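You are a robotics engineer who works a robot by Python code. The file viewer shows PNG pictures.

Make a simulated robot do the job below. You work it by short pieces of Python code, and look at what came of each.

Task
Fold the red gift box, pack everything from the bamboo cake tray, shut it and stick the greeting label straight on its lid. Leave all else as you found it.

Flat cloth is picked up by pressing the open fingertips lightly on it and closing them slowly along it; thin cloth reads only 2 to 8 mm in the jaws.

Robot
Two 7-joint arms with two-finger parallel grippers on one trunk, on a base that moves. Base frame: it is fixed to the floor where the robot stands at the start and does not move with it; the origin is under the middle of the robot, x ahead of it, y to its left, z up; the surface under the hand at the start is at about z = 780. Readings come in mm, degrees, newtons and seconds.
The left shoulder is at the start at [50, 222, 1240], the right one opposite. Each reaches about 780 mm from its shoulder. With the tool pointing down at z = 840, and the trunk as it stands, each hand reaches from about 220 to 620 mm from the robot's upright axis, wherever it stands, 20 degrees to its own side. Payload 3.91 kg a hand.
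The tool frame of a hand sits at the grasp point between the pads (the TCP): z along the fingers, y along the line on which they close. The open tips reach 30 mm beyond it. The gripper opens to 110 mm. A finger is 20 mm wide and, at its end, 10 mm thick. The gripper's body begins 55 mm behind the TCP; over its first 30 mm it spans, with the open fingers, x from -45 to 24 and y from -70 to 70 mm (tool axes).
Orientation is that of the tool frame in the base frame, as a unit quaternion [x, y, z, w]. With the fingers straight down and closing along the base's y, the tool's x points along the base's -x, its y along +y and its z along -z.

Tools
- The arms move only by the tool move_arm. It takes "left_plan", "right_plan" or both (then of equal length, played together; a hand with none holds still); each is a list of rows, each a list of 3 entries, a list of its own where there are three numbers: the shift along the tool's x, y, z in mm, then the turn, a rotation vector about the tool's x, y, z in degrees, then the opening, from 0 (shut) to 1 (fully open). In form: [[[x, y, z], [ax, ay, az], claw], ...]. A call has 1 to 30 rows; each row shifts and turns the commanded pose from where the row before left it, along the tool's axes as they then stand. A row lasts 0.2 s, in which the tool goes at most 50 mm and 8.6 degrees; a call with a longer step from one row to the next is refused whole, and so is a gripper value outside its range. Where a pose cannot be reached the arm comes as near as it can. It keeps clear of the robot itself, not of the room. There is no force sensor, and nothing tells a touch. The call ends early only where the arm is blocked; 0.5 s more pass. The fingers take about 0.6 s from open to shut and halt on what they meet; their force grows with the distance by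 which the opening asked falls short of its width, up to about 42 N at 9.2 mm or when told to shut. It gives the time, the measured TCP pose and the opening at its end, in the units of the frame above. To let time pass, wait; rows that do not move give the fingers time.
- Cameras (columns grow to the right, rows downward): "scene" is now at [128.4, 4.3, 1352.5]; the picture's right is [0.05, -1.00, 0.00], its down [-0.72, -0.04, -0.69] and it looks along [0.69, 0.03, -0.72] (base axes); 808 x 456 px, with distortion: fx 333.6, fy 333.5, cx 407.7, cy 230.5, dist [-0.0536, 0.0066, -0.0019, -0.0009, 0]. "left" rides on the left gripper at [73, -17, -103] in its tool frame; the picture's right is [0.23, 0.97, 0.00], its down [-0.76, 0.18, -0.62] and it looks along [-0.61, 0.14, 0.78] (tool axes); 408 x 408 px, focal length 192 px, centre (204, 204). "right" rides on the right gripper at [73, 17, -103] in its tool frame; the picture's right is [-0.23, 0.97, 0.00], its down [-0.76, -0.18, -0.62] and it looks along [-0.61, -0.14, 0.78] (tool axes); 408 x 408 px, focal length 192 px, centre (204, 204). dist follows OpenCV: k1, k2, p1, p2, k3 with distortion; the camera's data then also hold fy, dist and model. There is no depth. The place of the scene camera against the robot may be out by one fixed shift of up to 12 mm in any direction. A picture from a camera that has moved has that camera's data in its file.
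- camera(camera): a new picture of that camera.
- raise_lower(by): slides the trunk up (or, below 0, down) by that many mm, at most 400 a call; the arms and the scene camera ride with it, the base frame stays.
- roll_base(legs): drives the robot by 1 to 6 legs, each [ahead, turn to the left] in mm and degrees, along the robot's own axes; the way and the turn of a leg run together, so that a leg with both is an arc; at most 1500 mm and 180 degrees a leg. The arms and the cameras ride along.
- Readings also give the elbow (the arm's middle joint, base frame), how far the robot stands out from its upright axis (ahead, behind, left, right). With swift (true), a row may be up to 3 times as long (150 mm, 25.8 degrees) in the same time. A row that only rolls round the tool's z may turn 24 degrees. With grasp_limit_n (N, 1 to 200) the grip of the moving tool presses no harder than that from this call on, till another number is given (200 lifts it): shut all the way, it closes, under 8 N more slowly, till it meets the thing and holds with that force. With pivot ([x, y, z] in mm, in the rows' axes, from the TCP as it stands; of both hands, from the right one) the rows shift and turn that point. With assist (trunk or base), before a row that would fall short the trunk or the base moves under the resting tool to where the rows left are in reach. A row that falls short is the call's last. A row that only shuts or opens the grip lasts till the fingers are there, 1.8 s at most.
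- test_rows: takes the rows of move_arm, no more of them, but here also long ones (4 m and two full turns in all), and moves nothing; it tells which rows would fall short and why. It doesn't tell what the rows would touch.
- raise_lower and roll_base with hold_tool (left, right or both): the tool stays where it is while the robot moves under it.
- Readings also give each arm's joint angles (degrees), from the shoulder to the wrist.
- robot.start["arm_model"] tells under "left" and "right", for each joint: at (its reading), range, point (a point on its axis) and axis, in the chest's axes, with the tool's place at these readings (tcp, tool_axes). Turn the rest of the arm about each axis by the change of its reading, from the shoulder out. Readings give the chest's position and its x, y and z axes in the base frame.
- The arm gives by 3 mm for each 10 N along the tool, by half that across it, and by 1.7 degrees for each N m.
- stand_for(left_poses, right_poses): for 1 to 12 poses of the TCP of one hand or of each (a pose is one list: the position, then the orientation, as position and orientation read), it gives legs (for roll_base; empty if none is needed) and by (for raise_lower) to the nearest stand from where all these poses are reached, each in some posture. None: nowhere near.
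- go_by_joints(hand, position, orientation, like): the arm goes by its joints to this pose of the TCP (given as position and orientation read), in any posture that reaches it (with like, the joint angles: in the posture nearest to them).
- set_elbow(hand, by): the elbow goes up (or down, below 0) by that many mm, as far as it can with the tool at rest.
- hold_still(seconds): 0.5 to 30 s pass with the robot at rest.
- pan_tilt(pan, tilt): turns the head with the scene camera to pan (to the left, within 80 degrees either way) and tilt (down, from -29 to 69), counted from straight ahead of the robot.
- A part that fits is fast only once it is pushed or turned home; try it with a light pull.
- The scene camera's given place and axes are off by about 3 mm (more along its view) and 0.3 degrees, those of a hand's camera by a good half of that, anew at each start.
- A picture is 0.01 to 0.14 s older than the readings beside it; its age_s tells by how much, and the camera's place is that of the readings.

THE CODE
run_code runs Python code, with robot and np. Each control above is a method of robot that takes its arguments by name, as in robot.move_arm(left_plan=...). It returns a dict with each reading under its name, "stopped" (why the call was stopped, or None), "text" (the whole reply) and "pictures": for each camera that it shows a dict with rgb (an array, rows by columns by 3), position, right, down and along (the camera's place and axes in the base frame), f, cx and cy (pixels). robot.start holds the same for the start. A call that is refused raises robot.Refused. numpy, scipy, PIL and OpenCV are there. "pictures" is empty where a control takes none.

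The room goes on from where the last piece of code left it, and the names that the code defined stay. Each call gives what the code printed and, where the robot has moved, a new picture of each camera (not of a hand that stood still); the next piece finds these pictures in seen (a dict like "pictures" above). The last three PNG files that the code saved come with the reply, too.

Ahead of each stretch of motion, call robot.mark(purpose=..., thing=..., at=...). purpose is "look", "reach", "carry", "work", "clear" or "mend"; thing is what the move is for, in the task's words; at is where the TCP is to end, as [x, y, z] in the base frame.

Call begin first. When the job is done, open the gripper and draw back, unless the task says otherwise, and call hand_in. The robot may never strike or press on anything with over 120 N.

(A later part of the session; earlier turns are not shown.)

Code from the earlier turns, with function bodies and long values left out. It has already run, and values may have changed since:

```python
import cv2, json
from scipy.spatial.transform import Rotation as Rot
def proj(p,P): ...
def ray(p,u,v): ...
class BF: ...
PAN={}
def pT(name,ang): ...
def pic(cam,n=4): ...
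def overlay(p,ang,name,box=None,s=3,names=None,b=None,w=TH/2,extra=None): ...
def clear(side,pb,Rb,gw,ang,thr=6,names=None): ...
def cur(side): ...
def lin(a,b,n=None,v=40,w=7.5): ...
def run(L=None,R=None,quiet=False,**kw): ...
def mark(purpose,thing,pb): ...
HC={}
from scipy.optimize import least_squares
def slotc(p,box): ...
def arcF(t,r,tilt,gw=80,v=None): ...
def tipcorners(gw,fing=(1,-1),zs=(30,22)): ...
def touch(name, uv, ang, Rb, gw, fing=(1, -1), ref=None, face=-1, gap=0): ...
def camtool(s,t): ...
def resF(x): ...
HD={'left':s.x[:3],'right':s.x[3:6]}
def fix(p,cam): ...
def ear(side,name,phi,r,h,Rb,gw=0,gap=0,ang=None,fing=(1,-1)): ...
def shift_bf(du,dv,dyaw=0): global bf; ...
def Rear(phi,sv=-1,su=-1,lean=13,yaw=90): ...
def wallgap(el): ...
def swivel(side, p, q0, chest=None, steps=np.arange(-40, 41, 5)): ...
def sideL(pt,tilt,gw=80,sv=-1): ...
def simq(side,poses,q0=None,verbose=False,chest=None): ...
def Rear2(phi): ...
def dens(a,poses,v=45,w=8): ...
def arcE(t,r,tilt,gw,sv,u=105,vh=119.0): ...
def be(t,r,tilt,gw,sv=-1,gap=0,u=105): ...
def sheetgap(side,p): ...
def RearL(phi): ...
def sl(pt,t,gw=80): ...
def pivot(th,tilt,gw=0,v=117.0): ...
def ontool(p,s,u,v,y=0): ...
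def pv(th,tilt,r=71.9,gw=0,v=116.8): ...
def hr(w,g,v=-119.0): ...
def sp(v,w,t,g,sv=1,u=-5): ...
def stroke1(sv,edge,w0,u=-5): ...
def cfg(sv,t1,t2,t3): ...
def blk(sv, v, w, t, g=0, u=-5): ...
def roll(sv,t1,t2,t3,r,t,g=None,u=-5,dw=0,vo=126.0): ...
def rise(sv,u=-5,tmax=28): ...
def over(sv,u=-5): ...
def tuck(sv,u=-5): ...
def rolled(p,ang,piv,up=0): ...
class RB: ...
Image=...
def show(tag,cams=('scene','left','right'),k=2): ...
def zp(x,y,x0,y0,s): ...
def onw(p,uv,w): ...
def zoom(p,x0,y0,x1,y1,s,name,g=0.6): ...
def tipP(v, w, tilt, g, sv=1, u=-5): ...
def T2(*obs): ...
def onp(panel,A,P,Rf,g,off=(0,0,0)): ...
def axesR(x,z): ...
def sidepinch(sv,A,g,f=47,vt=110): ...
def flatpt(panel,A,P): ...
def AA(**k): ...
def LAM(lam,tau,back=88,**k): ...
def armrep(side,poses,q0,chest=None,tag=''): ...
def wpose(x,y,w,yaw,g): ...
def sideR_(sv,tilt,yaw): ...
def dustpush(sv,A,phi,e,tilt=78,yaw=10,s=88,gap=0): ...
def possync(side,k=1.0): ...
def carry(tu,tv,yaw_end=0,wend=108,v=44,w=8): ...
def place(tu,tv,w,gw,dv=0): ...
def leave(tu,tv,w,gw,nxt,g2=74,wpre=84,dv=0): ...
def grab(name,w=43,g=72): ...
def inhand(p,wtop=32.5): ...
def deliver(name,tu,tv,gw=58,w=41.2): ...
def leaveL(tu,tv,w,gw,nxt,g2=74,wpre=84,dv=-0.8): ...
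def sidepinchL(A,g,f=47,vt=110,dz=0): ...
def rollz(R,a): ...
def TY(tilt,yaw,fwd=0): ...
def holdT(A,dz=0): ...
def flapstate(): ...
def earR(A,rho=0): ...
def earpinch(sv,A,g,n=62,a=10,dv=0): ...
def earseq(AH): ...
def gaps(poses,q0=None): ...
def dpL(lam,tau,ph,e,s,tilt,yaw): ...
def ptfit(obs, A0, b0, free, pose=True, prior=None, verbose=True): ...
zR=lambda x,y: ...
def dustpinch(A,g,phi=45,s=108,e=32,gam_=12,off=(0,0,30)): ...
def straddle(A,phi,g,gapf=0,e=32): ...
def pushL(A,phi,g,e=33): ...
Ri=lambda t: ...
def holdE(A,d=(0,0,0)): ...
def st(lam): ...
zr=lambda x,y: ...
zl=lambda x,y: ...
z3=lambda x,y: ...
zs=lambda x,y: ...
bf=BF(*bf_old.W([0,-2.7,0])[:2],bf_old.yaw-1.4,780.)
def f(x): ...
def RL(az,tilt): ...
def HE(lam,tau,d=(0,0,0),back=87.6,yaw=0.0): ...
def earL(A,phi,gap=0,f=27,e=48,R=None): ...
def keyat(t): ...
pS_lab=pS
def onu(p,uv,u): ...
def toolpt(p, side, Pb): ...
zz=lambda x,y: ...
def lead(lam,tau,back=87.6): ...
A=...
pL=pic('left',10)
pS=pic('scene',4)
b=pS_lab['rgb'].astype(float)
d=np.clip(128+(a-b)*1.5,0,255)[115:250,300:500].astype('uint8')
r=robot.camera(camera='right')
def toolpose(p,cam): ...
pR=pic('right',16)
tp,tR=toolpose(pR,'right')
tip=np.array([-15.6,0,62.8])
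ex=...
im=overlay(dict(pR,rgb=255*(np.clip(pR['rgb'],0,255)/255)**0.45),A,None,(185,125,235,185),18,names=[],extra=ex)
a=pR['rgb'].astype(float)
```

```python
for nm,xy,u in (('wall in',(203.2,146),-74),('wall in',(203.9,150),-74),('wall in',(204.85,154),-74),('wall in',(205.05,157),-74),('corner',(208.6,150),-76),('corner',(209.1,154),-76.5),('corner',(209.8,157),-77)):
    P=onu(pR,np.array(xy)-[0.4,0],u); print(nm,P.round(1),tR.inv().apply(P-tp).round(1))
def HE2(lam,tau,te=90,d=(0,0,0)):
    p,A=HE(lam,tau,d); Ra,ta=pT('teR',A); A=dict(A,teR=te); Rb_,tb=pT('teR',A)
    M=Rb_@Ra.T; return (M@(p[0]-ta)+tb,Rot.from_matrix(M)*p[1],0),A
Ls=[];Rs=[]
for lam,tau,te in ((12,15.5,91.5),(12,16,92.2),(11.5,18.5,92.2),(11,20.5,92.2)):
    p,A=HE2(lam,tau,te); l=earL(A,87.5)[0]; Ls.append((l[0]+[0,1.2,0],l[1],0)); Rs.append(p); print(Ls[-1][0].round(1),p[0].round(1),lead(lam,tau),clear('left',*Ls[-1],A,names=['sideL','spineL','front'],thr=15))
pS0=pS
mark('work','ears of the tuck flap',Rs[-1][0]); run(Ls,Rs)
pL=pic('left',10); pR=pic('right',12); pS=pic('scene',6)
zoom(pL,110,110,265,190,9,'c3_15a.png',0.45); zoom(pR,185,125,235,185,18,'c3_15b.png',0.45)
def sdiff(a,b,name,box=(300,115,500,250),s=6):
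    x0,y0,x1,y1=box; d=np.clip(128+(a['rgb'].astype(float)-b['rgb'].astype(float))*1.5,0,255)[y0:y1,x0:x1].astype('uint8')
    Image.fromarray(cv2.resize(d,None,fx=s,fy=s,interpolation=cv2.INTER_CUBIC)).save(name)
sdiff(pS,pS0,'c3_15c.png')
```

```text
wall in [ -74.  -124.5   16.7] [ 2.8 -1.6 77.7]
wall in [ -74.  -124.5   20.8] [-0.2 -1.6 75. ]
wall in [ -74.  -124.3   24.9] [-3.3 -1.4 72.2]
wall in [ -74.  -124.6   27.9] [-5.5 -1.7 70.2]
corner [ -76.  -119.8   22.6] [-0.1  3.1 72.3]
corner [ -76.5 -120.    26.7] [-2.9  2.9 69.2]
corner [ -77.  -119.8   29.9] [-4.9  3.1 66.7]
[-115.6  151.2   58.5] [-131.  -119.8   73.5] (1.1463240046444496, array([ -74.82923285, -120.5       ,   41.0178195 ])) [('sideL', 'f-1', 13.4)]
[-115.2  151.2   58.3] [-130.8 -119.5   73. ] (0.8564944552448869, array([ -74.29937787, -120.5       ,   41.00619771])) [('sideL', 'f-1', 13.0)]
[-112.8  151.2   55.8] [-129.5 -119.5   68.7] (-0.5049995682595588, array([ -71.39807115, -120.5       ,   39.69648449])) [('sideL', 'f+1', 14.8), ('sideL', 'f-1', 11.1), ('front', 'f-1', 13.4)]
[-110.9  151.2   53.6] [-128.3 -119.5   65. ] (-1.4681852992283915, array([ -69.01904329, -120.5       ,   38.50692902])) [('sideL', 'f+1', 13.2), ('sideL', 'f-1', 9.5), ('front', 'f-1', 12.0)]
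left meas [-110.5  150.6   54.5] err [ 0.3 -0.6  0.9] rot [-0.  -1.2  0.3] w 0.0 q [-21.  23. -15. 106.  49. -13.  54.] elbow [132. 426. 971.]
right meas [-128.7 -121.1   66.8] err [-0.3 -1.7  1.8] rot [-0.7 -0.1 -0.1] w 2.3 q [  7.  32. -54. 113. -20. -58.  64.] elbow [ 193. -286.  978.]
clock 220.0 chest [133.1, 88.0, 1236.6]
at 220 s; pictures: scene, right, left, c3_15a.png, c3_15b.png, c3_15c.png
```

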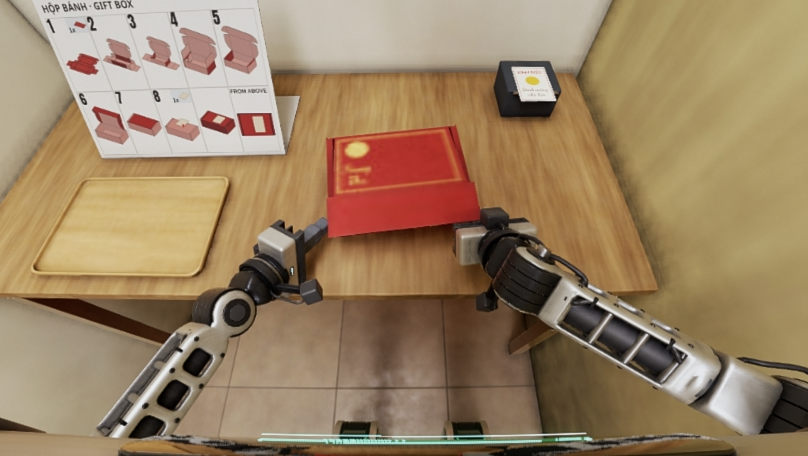

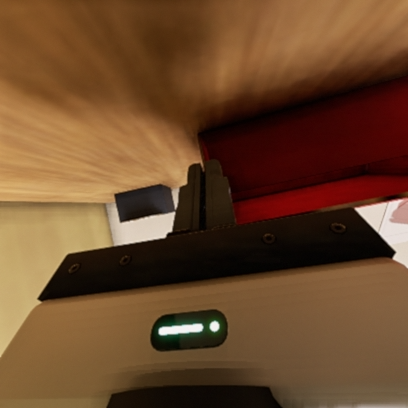

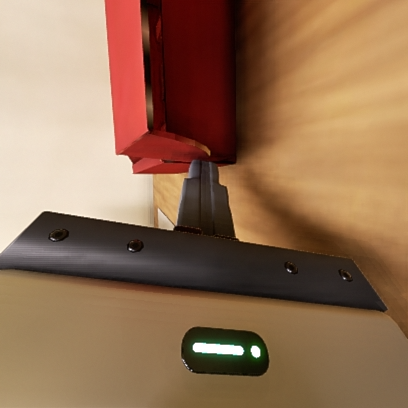

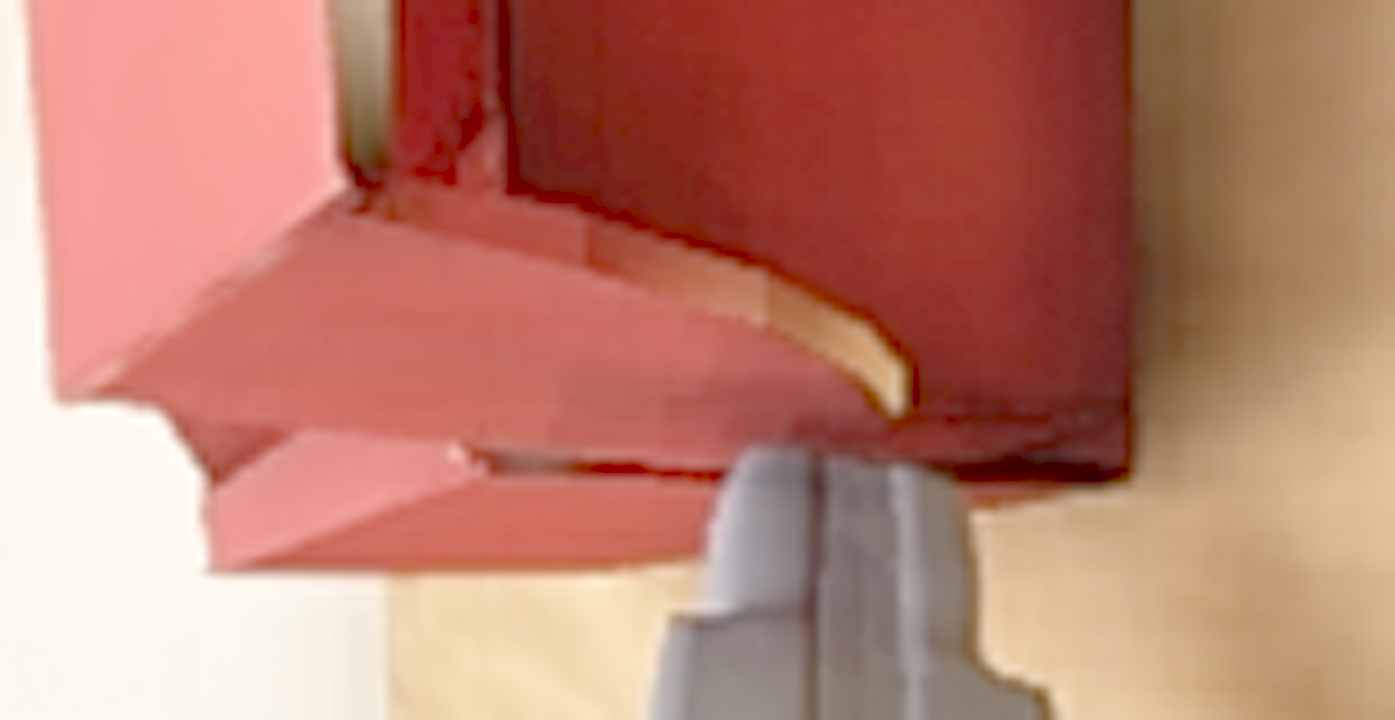

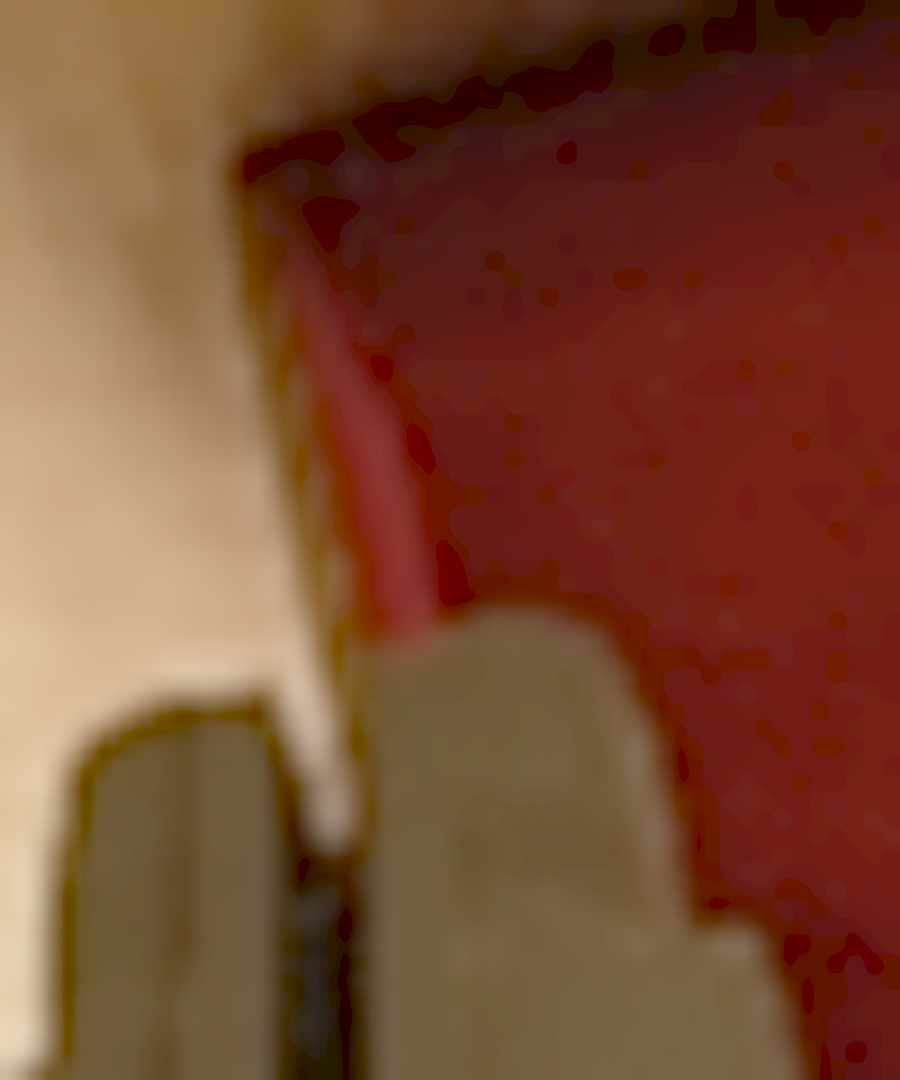

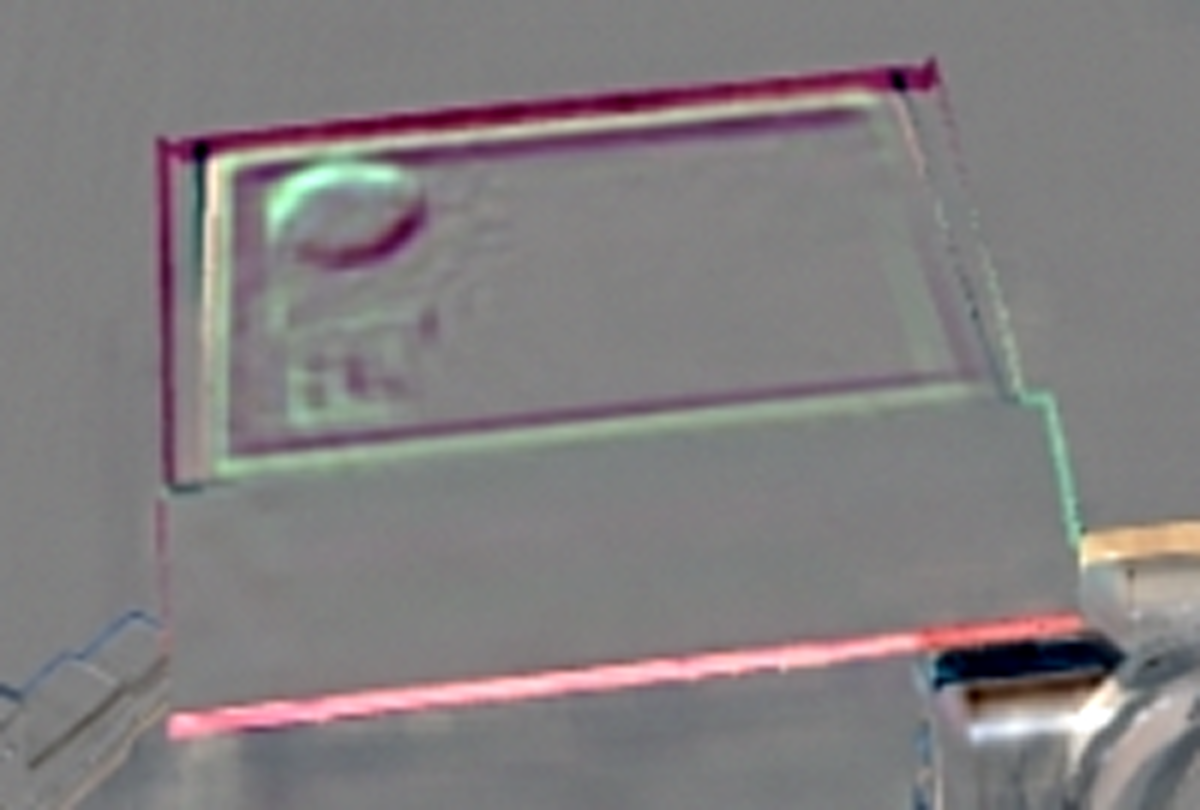

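```python
pL=pic('left',24); pR=pic('right',24)
def zoomc(p,x0,y0,x1,y1,s,name,lo=0,hi=130,g=0.8):
    a=cv2.resize(p['rgb'][y0:y1,x0:x1].astype('float32'),None,fx=s,fy=s,interpolation=cv2.INTER_CUBIC)
    Image.fromarray((255*np.clip((a-lo)/(hi-lo),0,1)**g).astype('uint8')).save(name)
zoomc(pL,175,135,245,175,20,'c3_16a.png',0,110,0.7)
print(pL['rgb'].dtype, bf.B(pL['position']).round(1))
zoomc(pR,300,150,408,215,12,'c3_16b.png',0,110,0.7)
overlay(pS,A,'c3_16c.png',(300,115,500,250),6,names=['lid','tuck','spineL','spineR'],w=0);
```

```text
uint8 [-225.6  141.6  103.4]
at 220 s; pictures: c3_16a.png, c3_16b.png, c3_16c.png
```

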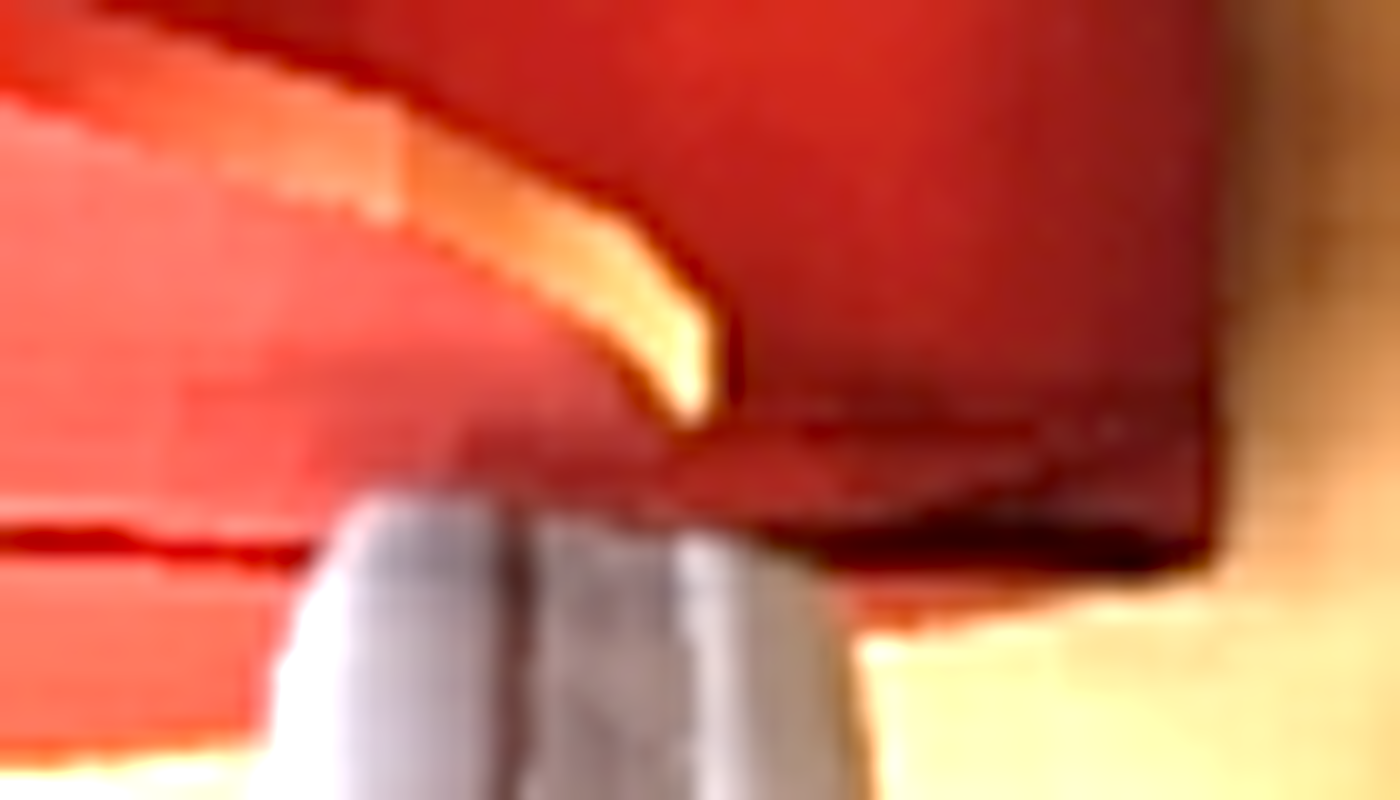

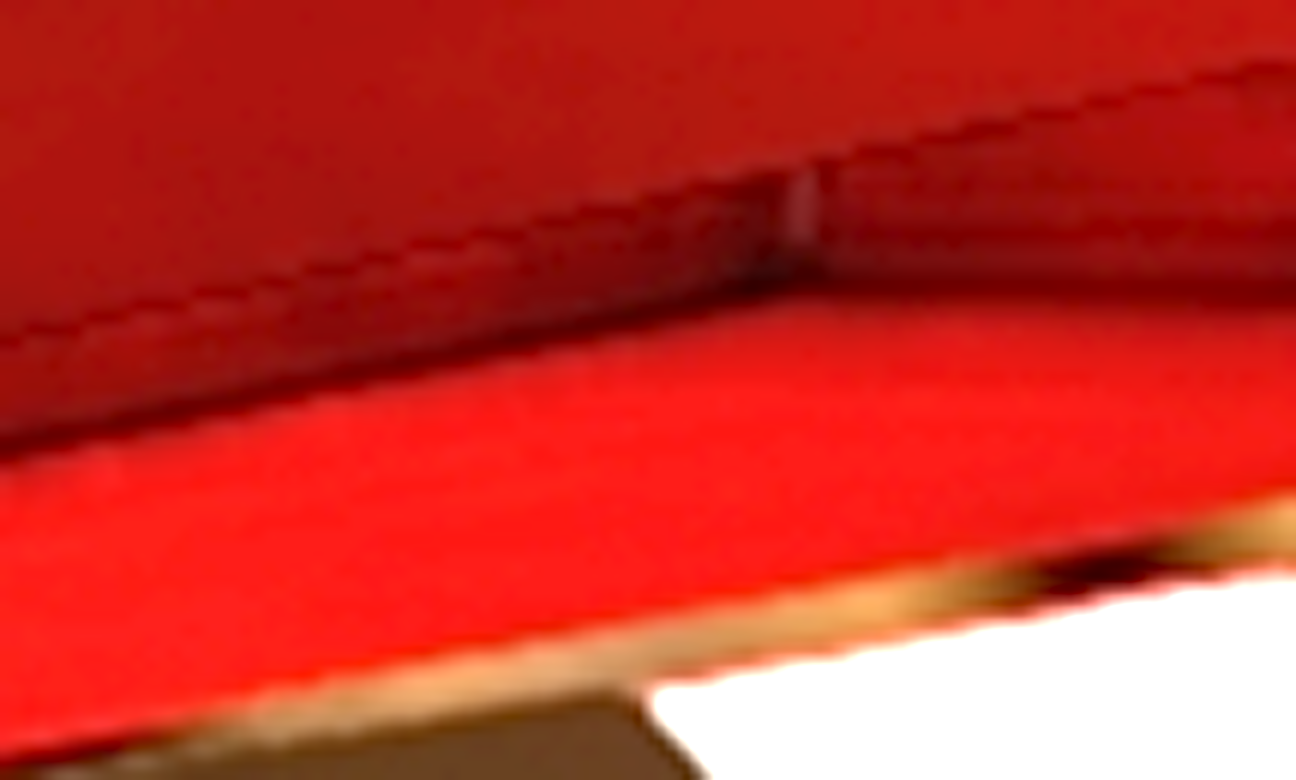

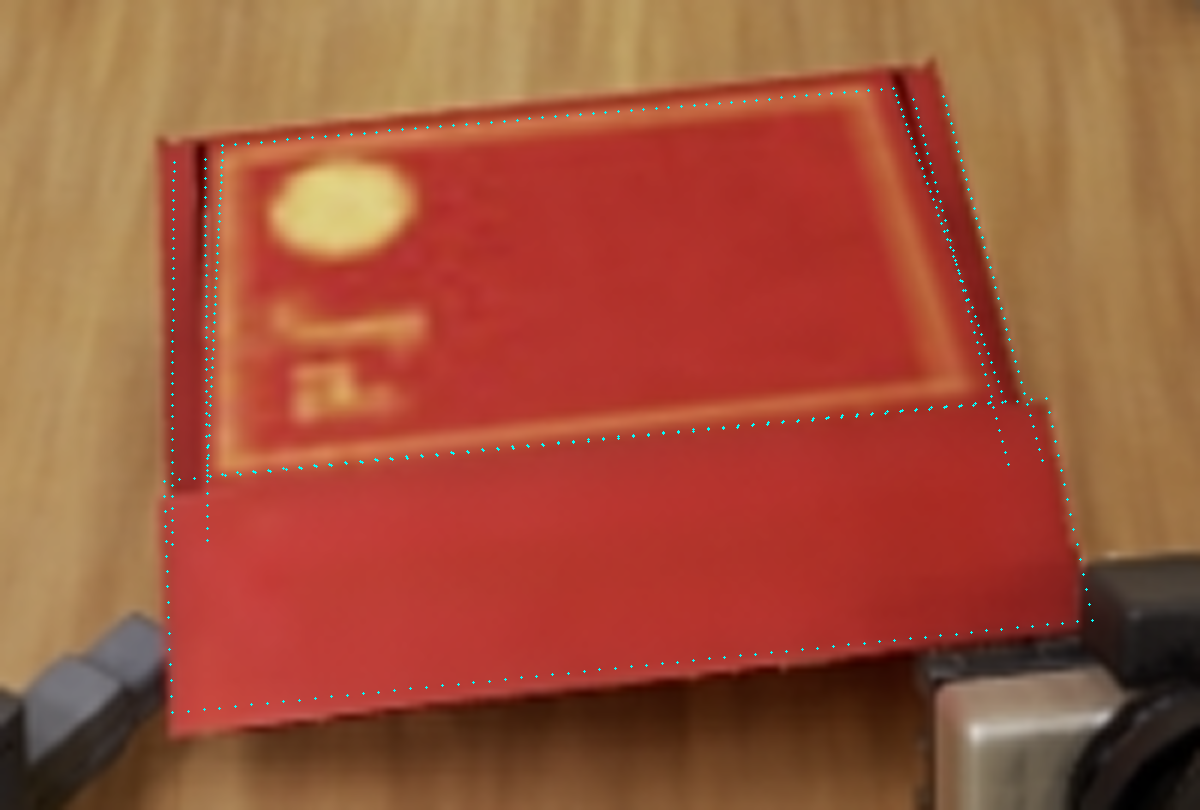

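```python
zs=lambda x,y: zp(x,y,300,115,6); zl=lambda x,y: zp(x,y,110,110,9); zr=lambda x,y: zp(x,y,185,125,18)
obs=[(pS,'sideL',(78,194,0),zs(160,138)),(pS,'sideR',(78,-194,0),zs(936,58)),(pS,'tuck',(301.5,121.5,0),zs(163,497)),(pS,'tuck',(301.5,-121.5,0),zs(1045,402)),
(pS,'tuck',(370,121.5,1),zs(168,737)),(pS,'lid',(144,109,0),zs(212,140)),(pS,'lid',(144,-109,0),zs(890,70)),
(pL,'tuck',(301.5,121.5,0),zl(58,402)),(pL,'tuck',(370,121,0),zl(347,187)),(pL,'sideL',(-78,194,0),zl(487,475)),(pL,'sideL',(-78,123.5,0),zl(1130,480)),(pL,'sideL',(78,194,0),zl(210,572)),
(pR,'sideR',(-78,-123.5,0),zr(238,160))]
def mkb(x):
    Rr=Rot.from_euler('zyx',[x[3],x[4],x[5]],degrees=True); piv=np.array([-78,0,0.])
    return (lambda P: bf.W(Rr.apply(np.array(P)-piv)+piv+x[:3])),LAM(x[6],x[7],x[8],teL=90,teR=90)
def res(x):
    Wf,A=mkb(x); r=[proj(p,Wf(flatpt(n,A,P)))-np.array(uv) for p,n,P,uv in obs]
    return np.r_[np.concatenate(r),x[2]*1.0,x[5]*1.0,(x[8]-90.5)*0.3]
s=least_squares(res,[4,0,0,0,-3,0,14,18,90]); print(s.x.round(2)); print(s.fun[:-3].reshape(-1,2).round(1).tolist())
Wf,Af=mkb(s.x); print('tip',flatpt('teL',Af,[306.8,181,1.25]).round(1),lead(*s.x[6:9]))
C=np.linalg.inv(s.jac.T@s.jac); print(np.sqrt(np.diag(C)).round(2))
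```

```text
[ 7.81 -0.19  0.52  0.42 -3.44 -0.56 12.22 18.34 93.76]
[[-0.2, -1.5], [0.8, -0.8], [-1.3, -0.4], [1.3, -0.5], [-0.3, 0.1], [0.1, -0.8], [0.4, -0.1], [0.3, 1.0], [0.1, -0.7], [-0.9, 0.3], [1.3, 1.1], [0.9, 0.7], [-1.5, -0.9]]
tip [-79.2 120.5  41.5] (6.763855548430496, array([ -79.22524581, -120.5       ,   41.50079981]))
[1.46 0.39 0.64 0.18 0.43 0.21 0.38 0.88 1.3 ]
at 220 s; pictures: none, as the robot has not moved
```

```python
x=s.x; Rr=Rot.from_euler('zyx',[x[3],x[4],x[5]],degrees=True); piv=np.array([-78,0,0.])
def rayT(p,uv):
    c,r=ray(p,uv[0],uv[1]); c=bf.B(c); r=bf.R.inv().apply(r); return Rr.inv().apply(c-x[:3]-piv)+piv,Rr.inv().apply(r)
def onuT(p,uv,u):
    c,r=rayT(p,uv); return c+r*(u-c[0])/r[0]
z20=lambda a,b: zp(a,b,175,135,20)
ol=np.array([flatpt('teL',Af,[a,b,1.25]) for a,b in PAN['teL'][3]]); print(ol.round(1))
print([ (proj(pL,Wf(P))-[175,135]+0.5)*20 for P in ol])
for nm,xy,u in (('wall in',(900,520),-78),('wall out',(900,578),-78),('wall in',(100,528),-78),('wall out',(100,565),-78),('corner',(900,425),-79),('corner',(760,418),-79.5),('v out',(700,425),-93),('v in',(712,312),-93),('v2 out',(400,220),-124),('v2 in',(400,100),-124),('v3 in',(615,215),-110)):
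    print(nm,onuT(pL,z20(*xy),u).round(1))
tp,tR=toolpose(pR,'right'); a=pR['rgb'].astype(float)
for y in (142,146,150,154,157): print(y,a[y,197:213,0].round().astype(int),a[y,197:213,1].round().astype(int))
```

```text
[[ -82.7  120.5  102. ]
 [ -79.2  120.5   41.5]
 [ -93.3  120.5   41. ]
 [-110.9  120.5   46.1]
 [-126.2  120.5   57.6]
 [-138.2  120.5   75.4]
 [-144.3  120.5   95.4]]
[array([-1113.88949218,   376.69266264]), array([458.39184568, 446.79540355]), array([628.65599514, 398.74931682]), array([742.53773929, 317.97379708]), array([665.71215948, 213.53967345]), array([258.53153507,  76.8166759 ]), array([-532.18552702,  -64.09392264])]
wall in [-78.  122.9  19. ]
wall out [-78.  125.4  19.1]
wall in [-78. 124.  57.]
wall out [-78.  125.5  57.1]
corner [-79.  118.9  19.5]
corner [-79.5 118.9  27. ]
v out [-93.  121.4  37.7]
v in [-93. 117.  37.]
v2 out [-124.   120.7   65. ]
v2 in [-124.   117.4   64.9]
v3 in [-110.   117.2   50.4]
142 [81 60 46 45 42 45 41 34 29 27 26 26 26 27 28 28] [46 28 16 14  6  6  4  2  1  2  2  2  2  2  2  2]
146 [97 96 67 50 53 52 56 57 48 40 37 37 37 37 37 38] [57 58 34 18 18  9  6  7  3  1  1  3  3  3  3  3]
150 [120 118 107  70  50  52  53  60  67  64  49  38  36  36  36  36] [74 74 67 36 18 14  6  5  8  8  2  0  2  2  2  2]
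154 [139 137 132 111  74  60  55  55  63  70  67  50  39  36  36  36] [88 87 84 69 38 24 14  5  4  7  8  2  0  2  2  2]
157 [157 153 153 147 104  69  69  60  59  67  69  60  43  34  32  31] [104 100 102 100  62  33  31  15   4   5   7   6   0   0   1   2]
at 220 s; pictures: none, as the robot has not moved
```

```python
Ls=[];Rs=[]
for lam,tau,te in ((11.3,19,92.7),(11.6,17.5,93.0),(11.8,16.5,93.0)):
    p,A=HE2(lam,tau,te); l=earL(A,87.5)[0]; Ls.append((l[0]+[0,1.7,0],l[1],0)); Rs.append(p)
pS1=pS
mark('mend','ears of the tuck flap',Rs[-1][0]); run(Ls,Rs)
pL=pic('left',12); pR=pic('right',12); pS=pic('scene',6)
zoom(pL,110,110,265,190,9,'c3_17a.png',0.45); zoom(pR,185,125,235,185,18,'c3_17b.png',0.45)
overlay(pS,A,'c3_17c.png',(300,115,500,250),6,names=['lid','tuck','spineL','spineR'],w=0);
```

```text
left meas [-113.3  150.5   56.4] err [ 1.4 -1.2 -1.1] rot [ 0.1 -1.   0.4] w 0.0 q [-22.  22. -14. 107.  48. -14.  54.] elbow [130. 417. 970.]
right meas [-130.  -119.6   71. ] err [ 0.6 -0.5 -0.8] rot [-0.9 -0.6 -0. ] w 2.3 q [  9.  32. -53. 115. -13. -62.  60.] elbow [ 206. -290.  982.]
clock 220.8 chest [136.2, 87.1, 1236.6]
at 221 s; pictures: scene, right, c3_17a.png, c3_17b.png, c3_17c.png
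```

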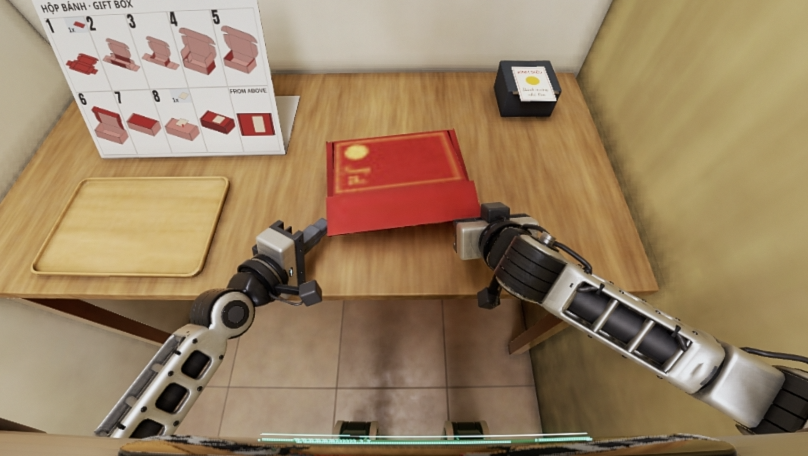

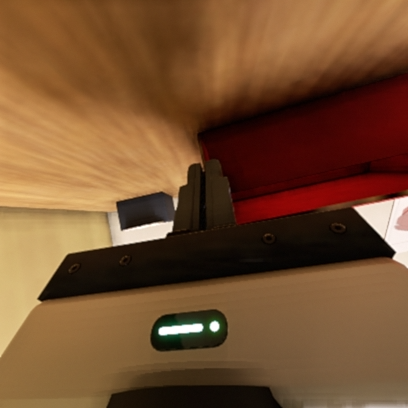

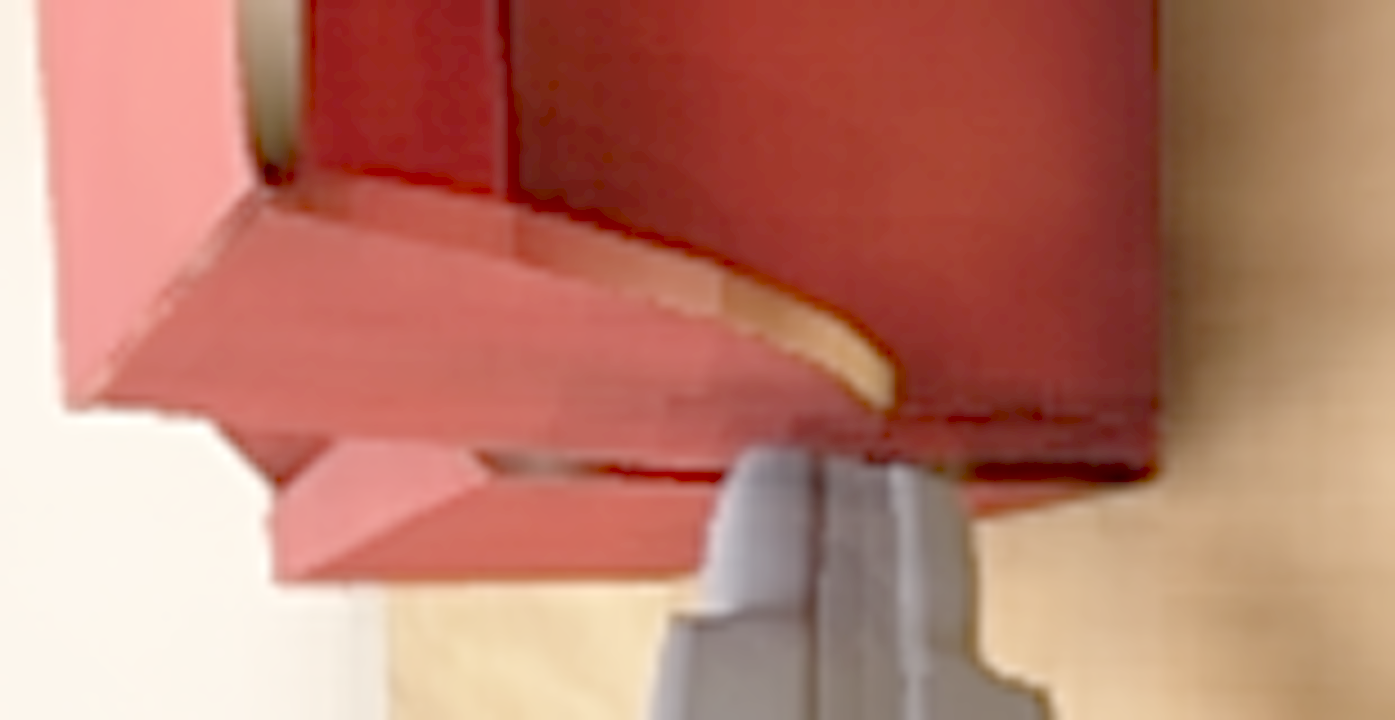

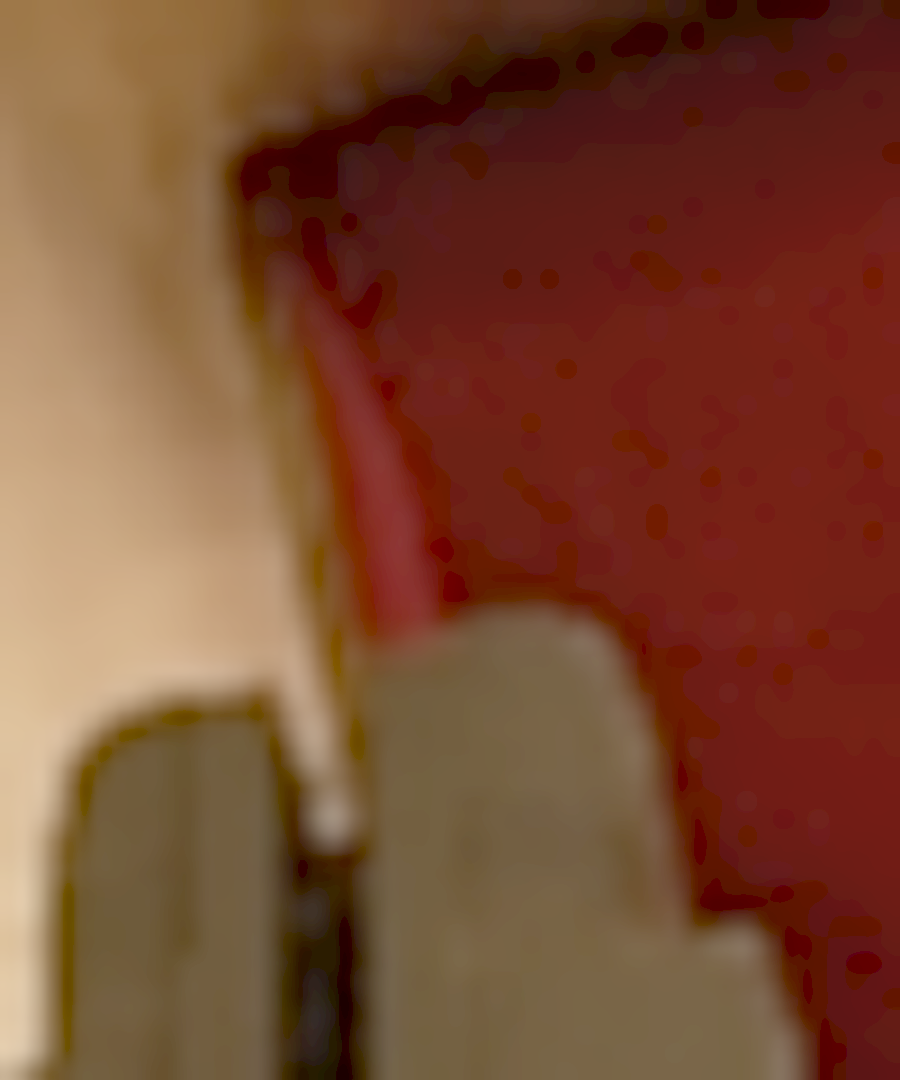

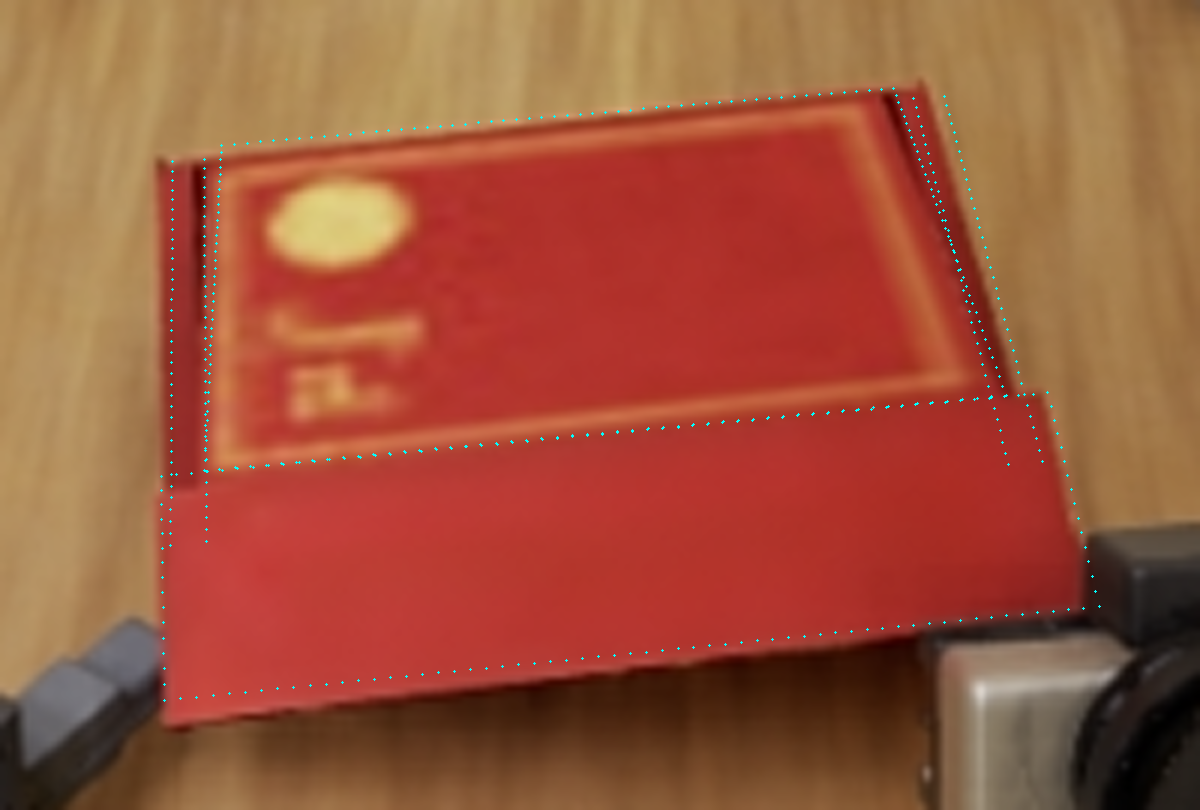

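```python
def fitall(obs,x0,flat=True):
    def res(x):
        Wf,A=mkb(x); r=[proj(p,Wf(flatpt(n,A,P)))-np.array(uv) for p,n,P,uv in obs]
        return np.r_[np.concatenate(r),x[2]*1.0,x[5]*1.0,x[4]*(2.0 if flat else 0),(x[8]-90.5)*0.2]
    s=least_squares(res,x0); print(s.x.round(2)); print(s.fun[:-4].reshape(-1,2).round(1).tolist())
    Wf,Af=mkb(s.x); print('tip',flatpt('teL',Af,[306.8,181,1.25]).round(1),round(lead(*s.x[6:9])[0],1)); return s.x
obs=[(pS,'sideL',(78,194,0),zs(158,158)),(pS,'sideR',(78,-194,0),zs(925,80)),(pS,'tuck',(301.5,121.5,0),zs(158,493)),(pS,'tuck',(301.5,-121.5,0),zs(1043,394)),
(pS,'tuck',(370,121.5,1),zs(163,728)),(pS,'lid',(144,109,0),zs(208,160)),(pS,'lid',(144,-109,0),zs(882,90)),
(pL,'tuck',(301.5,121.5,0),zl(65,408)),(pL,'tuck',(370,121,0),zl(255,187)),(pL,'sideL',(-78,194,0),zl(497,480)),(pL,'sideL',(-78,123.5,0),zl(1157,480)),(pL,'sideL',(78,194,0),zl(275,582)),
(pR,'sideR',(-78,-123.5,0),zr(232,160))]
xf=fitall(obs,[4,0,0,0,0,0,12,17,90])
pL=pic('left',24)
zoomc(pL,175,135,245,175,20,'c3_18a.png',10,100,0.8)
```

```text
[ 4.230e+00  3.500e-01  5.000e-02  1.130e+00 -0.000e+00 -3.800e-01  1.240e+01  1.852e+01  9.420e+01]
[[-0.1, -0.9], [0.8, -1.3], [-0.9, -0.2], [1.1, -0.7], [0.1, 0.3], [0.4, -0.2], [0.1, -0.2], [0.3, 1.5], [0.0, -0.6], [-1.1, 0.6], [0.6, 1.7], [0.7, 1.0], [-3.4, -0.9]]
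tip [-79.6 120.5  41.9] 7.2
at 221 s; pictures: c3_18a.png
```

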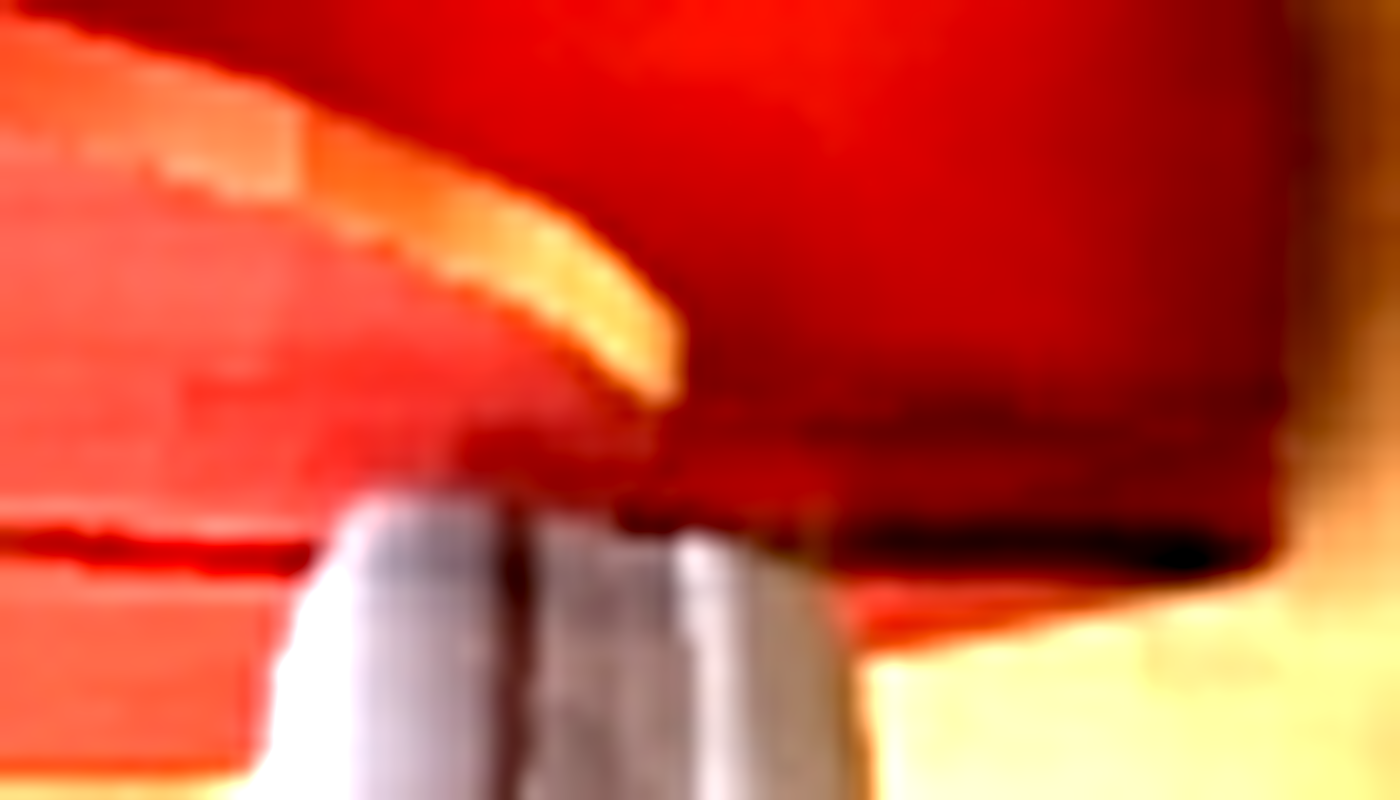

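```python
Wf,Af=mkb(np.r_[xf[:2],0,xf[3],0,0,xf[6:]])
o=Wf([0,0,0]); bf_prev=bf; bf=BF(o[0],o[1],bf.yaw+xf[3],780.)
c=cur('right'); tp,tR=toolpose(pR,'right'); print(c[0].round(1),tp.round(1),np.degrees((tR*c[1].inv()).as_rotvec()).round(2))
def f(x):
    p=holdE(LAM(x[0],x[1],x[2])); return np.r_[(p[0]-c[0])[[0,2]],np.degrees((c[1]*p[1].inv()).as_rotvec())[1]]
s=least_squares(f,[12,17,90]); print(s.x.round(2)); p=holdE(LAM(*s.x)); print((c[0]-p[0]).round(1),np.degrees((c[1]*p[1].inv()).as_rotvec()).round(2),lead(*s.x))
l=earL(LAM(*s.x),87.5)[0]; print((cur('left')[0]-l[0]).round(1),(toolpose(pL,'left')[0]-l[0]).round(1))
a=pR['rgb'].astype(float)
for y in (146,150,154,157): print(y,a[y,197:213,0].round().astype(int),a[y,197:213,1].round().astype(int))
for nm,xy,u in (('wall in',(202.4,150),-78),('wall in',(203.0,154),-78),('wall in',(203.9,157),-78),('corner',(206.9,150),-80),('corner',(207.8,154),-80.5),('corner',(208.5,157),-81)):
    P=onu(pR,np.array(xy)-[0.4,0],u); print(nm,P.round(1),tR.inv().apply(P-tp).round(1))
for nm,xy,u in (('wall in',(900,525),-78),('wall out',(900,578),-78),('corner',(900,428),-80)):
    print(nm,onu(pL,z20(*xy),u).round(1))
```

```text
[-137.1 -118.3   71.8] [-135.5 -119.    71.6] [-0.94 -0.59 -0.21]
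[11.84 16.57 93.17]
[0.  2.4 0. ] [ 2.99  0.   -0.88] (7.145532085642057, array([ -80.22619496, -120.5       ,   40.53141508]))
[ 5.3  2.1 -0.1] [ 6.1  0.5 -2.7]
146 [85 83 65 57 56 51 53 54 46 38 38 41 42 42 42 41] [47 48 33 26 21  9  6  7  3  0  2  3  3  4  2  3]
150 [100  98  90  72  66  60  54  59  65  62  48  41  40  39  39  39] [57 57 52 37 32 22  8  5  8  8  2  1  3  3  3  3]
154 [120 119 116  99  72  60  54  54  62  68  66  52  42  39  38  38] [72 72 71 60 37 26 15  5  5  7  8  3  1  2  2  3]
157 [141 137 136 126  87  57  57  54  58  66  68  60  45  36  33  32] [88 86 86 81 49 24 22 11  4  5  7  5  1  0  2  2]
wall in [ -78.  -121.5   20.7] [-0.6 -3.3 76.7]
wall in [ -78.  -121.8   24.8] [-3.6 -3.3 74. ]
wall in [ -78.  -121.5   28. ] [-6.  -3.  71.9]
corner [ -80.  -117.    22.6] [-0.5  1.3 74. ]
corner [ -80.5 -116.9   26.9] [-3.3  1.5 70.8]
corner [ -81.  -116.8   30.1] [-5.4  1.7 68.3]
wall in [-78.  122.7  20. ]
wall out [-78. 125.  20.]
corner [-80.  118.8  21. ]
at 221 s; pictures: none, as the robot has not moved
```

```python
def HR(lam,tau,dv=1.9,roll=0.3,back=93.2):
    A=LAM(lam,tau,back,dustL=88,teR=90); p=holdE(A,(0,dv,0)); Ra,ta=pT('teR',A); Rb_,tb=pT('teR',dict(A,teR=90+roll)); M=Rb_@Ra.T
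    return (M@(p[0]-ta)+tb,Rot.from_euler('z',0.2,degrees=True)*Rot.from_matrix(M)*p[1],0),A
def HL(A,dv,f=24): 
    l=earL(A,87.5,f=f)[0]; return (l[0]+[0,dv,0],l[1],0)
p,A=HR(12.3,13.3); l=HL(A,3.4); print(cur('left')[0].round(1),l[0].round(1),cur('right')[0].round(1),p[0].round(1),lead(12.3,13.3,93.2))
mark('mend','ears of the tuck flap',p[0]); run(lin(cur('left'),l,2),lin(cur('right'),p,2))
pL=pic('left',16); pR=pic('right',16); pS=pic('scene',6)
zoomc(pL,175,135,245,175,20,'c3_19a.png',0,130,0.6); zoom(pR,185,125,235,185,18,'c3_19b.png',0.45)
overlay(pS,A,'c3_19c.png',(300,115,500,250),6,names=['lid','tuck','spineL','spineR'],w=0);
a=pR['rgb'].astype(float)
for y in (146,150,154,157): print(y,a[y,199:215,0].round().astype(int),a[y,199:215,1].round().astype(int))
```

```text
[-115.9  152.1   57.5] [-121.2  153.4   60.4] [-137.1 -118.3   71.8] [-138.7 -118.7   76.8] (9.007950050360483, array([ -83.94681693, -120.5       ,   41.89994411]))
left meas [-118.8  152.6   59.2] err [ 2.4 -0.7 -1.2] rot [ 0.1 -1.   0.1] w 0.0 q [-23.  21. -13. 109.  47. -15.  54.] elbow [122. 414. 973.]
right meas [-139.7 -119.4   75. ] err [-1.  -0.8 -1.8] rot [-0.2 -0.   0.1] w 1.9 q [ 11.  33. -54. 116.  -7. -68.  56.] elbow [ 219. -289.  984.]
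clock 222.2 chest [135.8, 87.3, 1236.7]
146 [76 65 59 57 44 38 36 32 31 37 39 39 39 39 39 40] [42 33 29 26 12  4  2  0  0  3  3  3  3  3  2  3]
150 [89 84 72 71 69 56 52 53 48 50 47 46 45 44 43 44] [50 47 38 38 34 15  6  5  2  5  3  3  3  3  3  3]
154 [100 100  93  78  73  62  52  60  65  60  49  44  42  41  42  42] [57 58 55 42 39 23  6  5  8  6  2  2  3  3  3  3]
157 [112 111 106  84  72  71  59  58  67  66  50  42  38  36  36  38] [66 66 64 46 38 35 15  4  7  8  2  2  2  2  2  2]
at 222 s; pictures: scene, right, left, c3_19a.png, c3_19b.png, c3_19c.png
```

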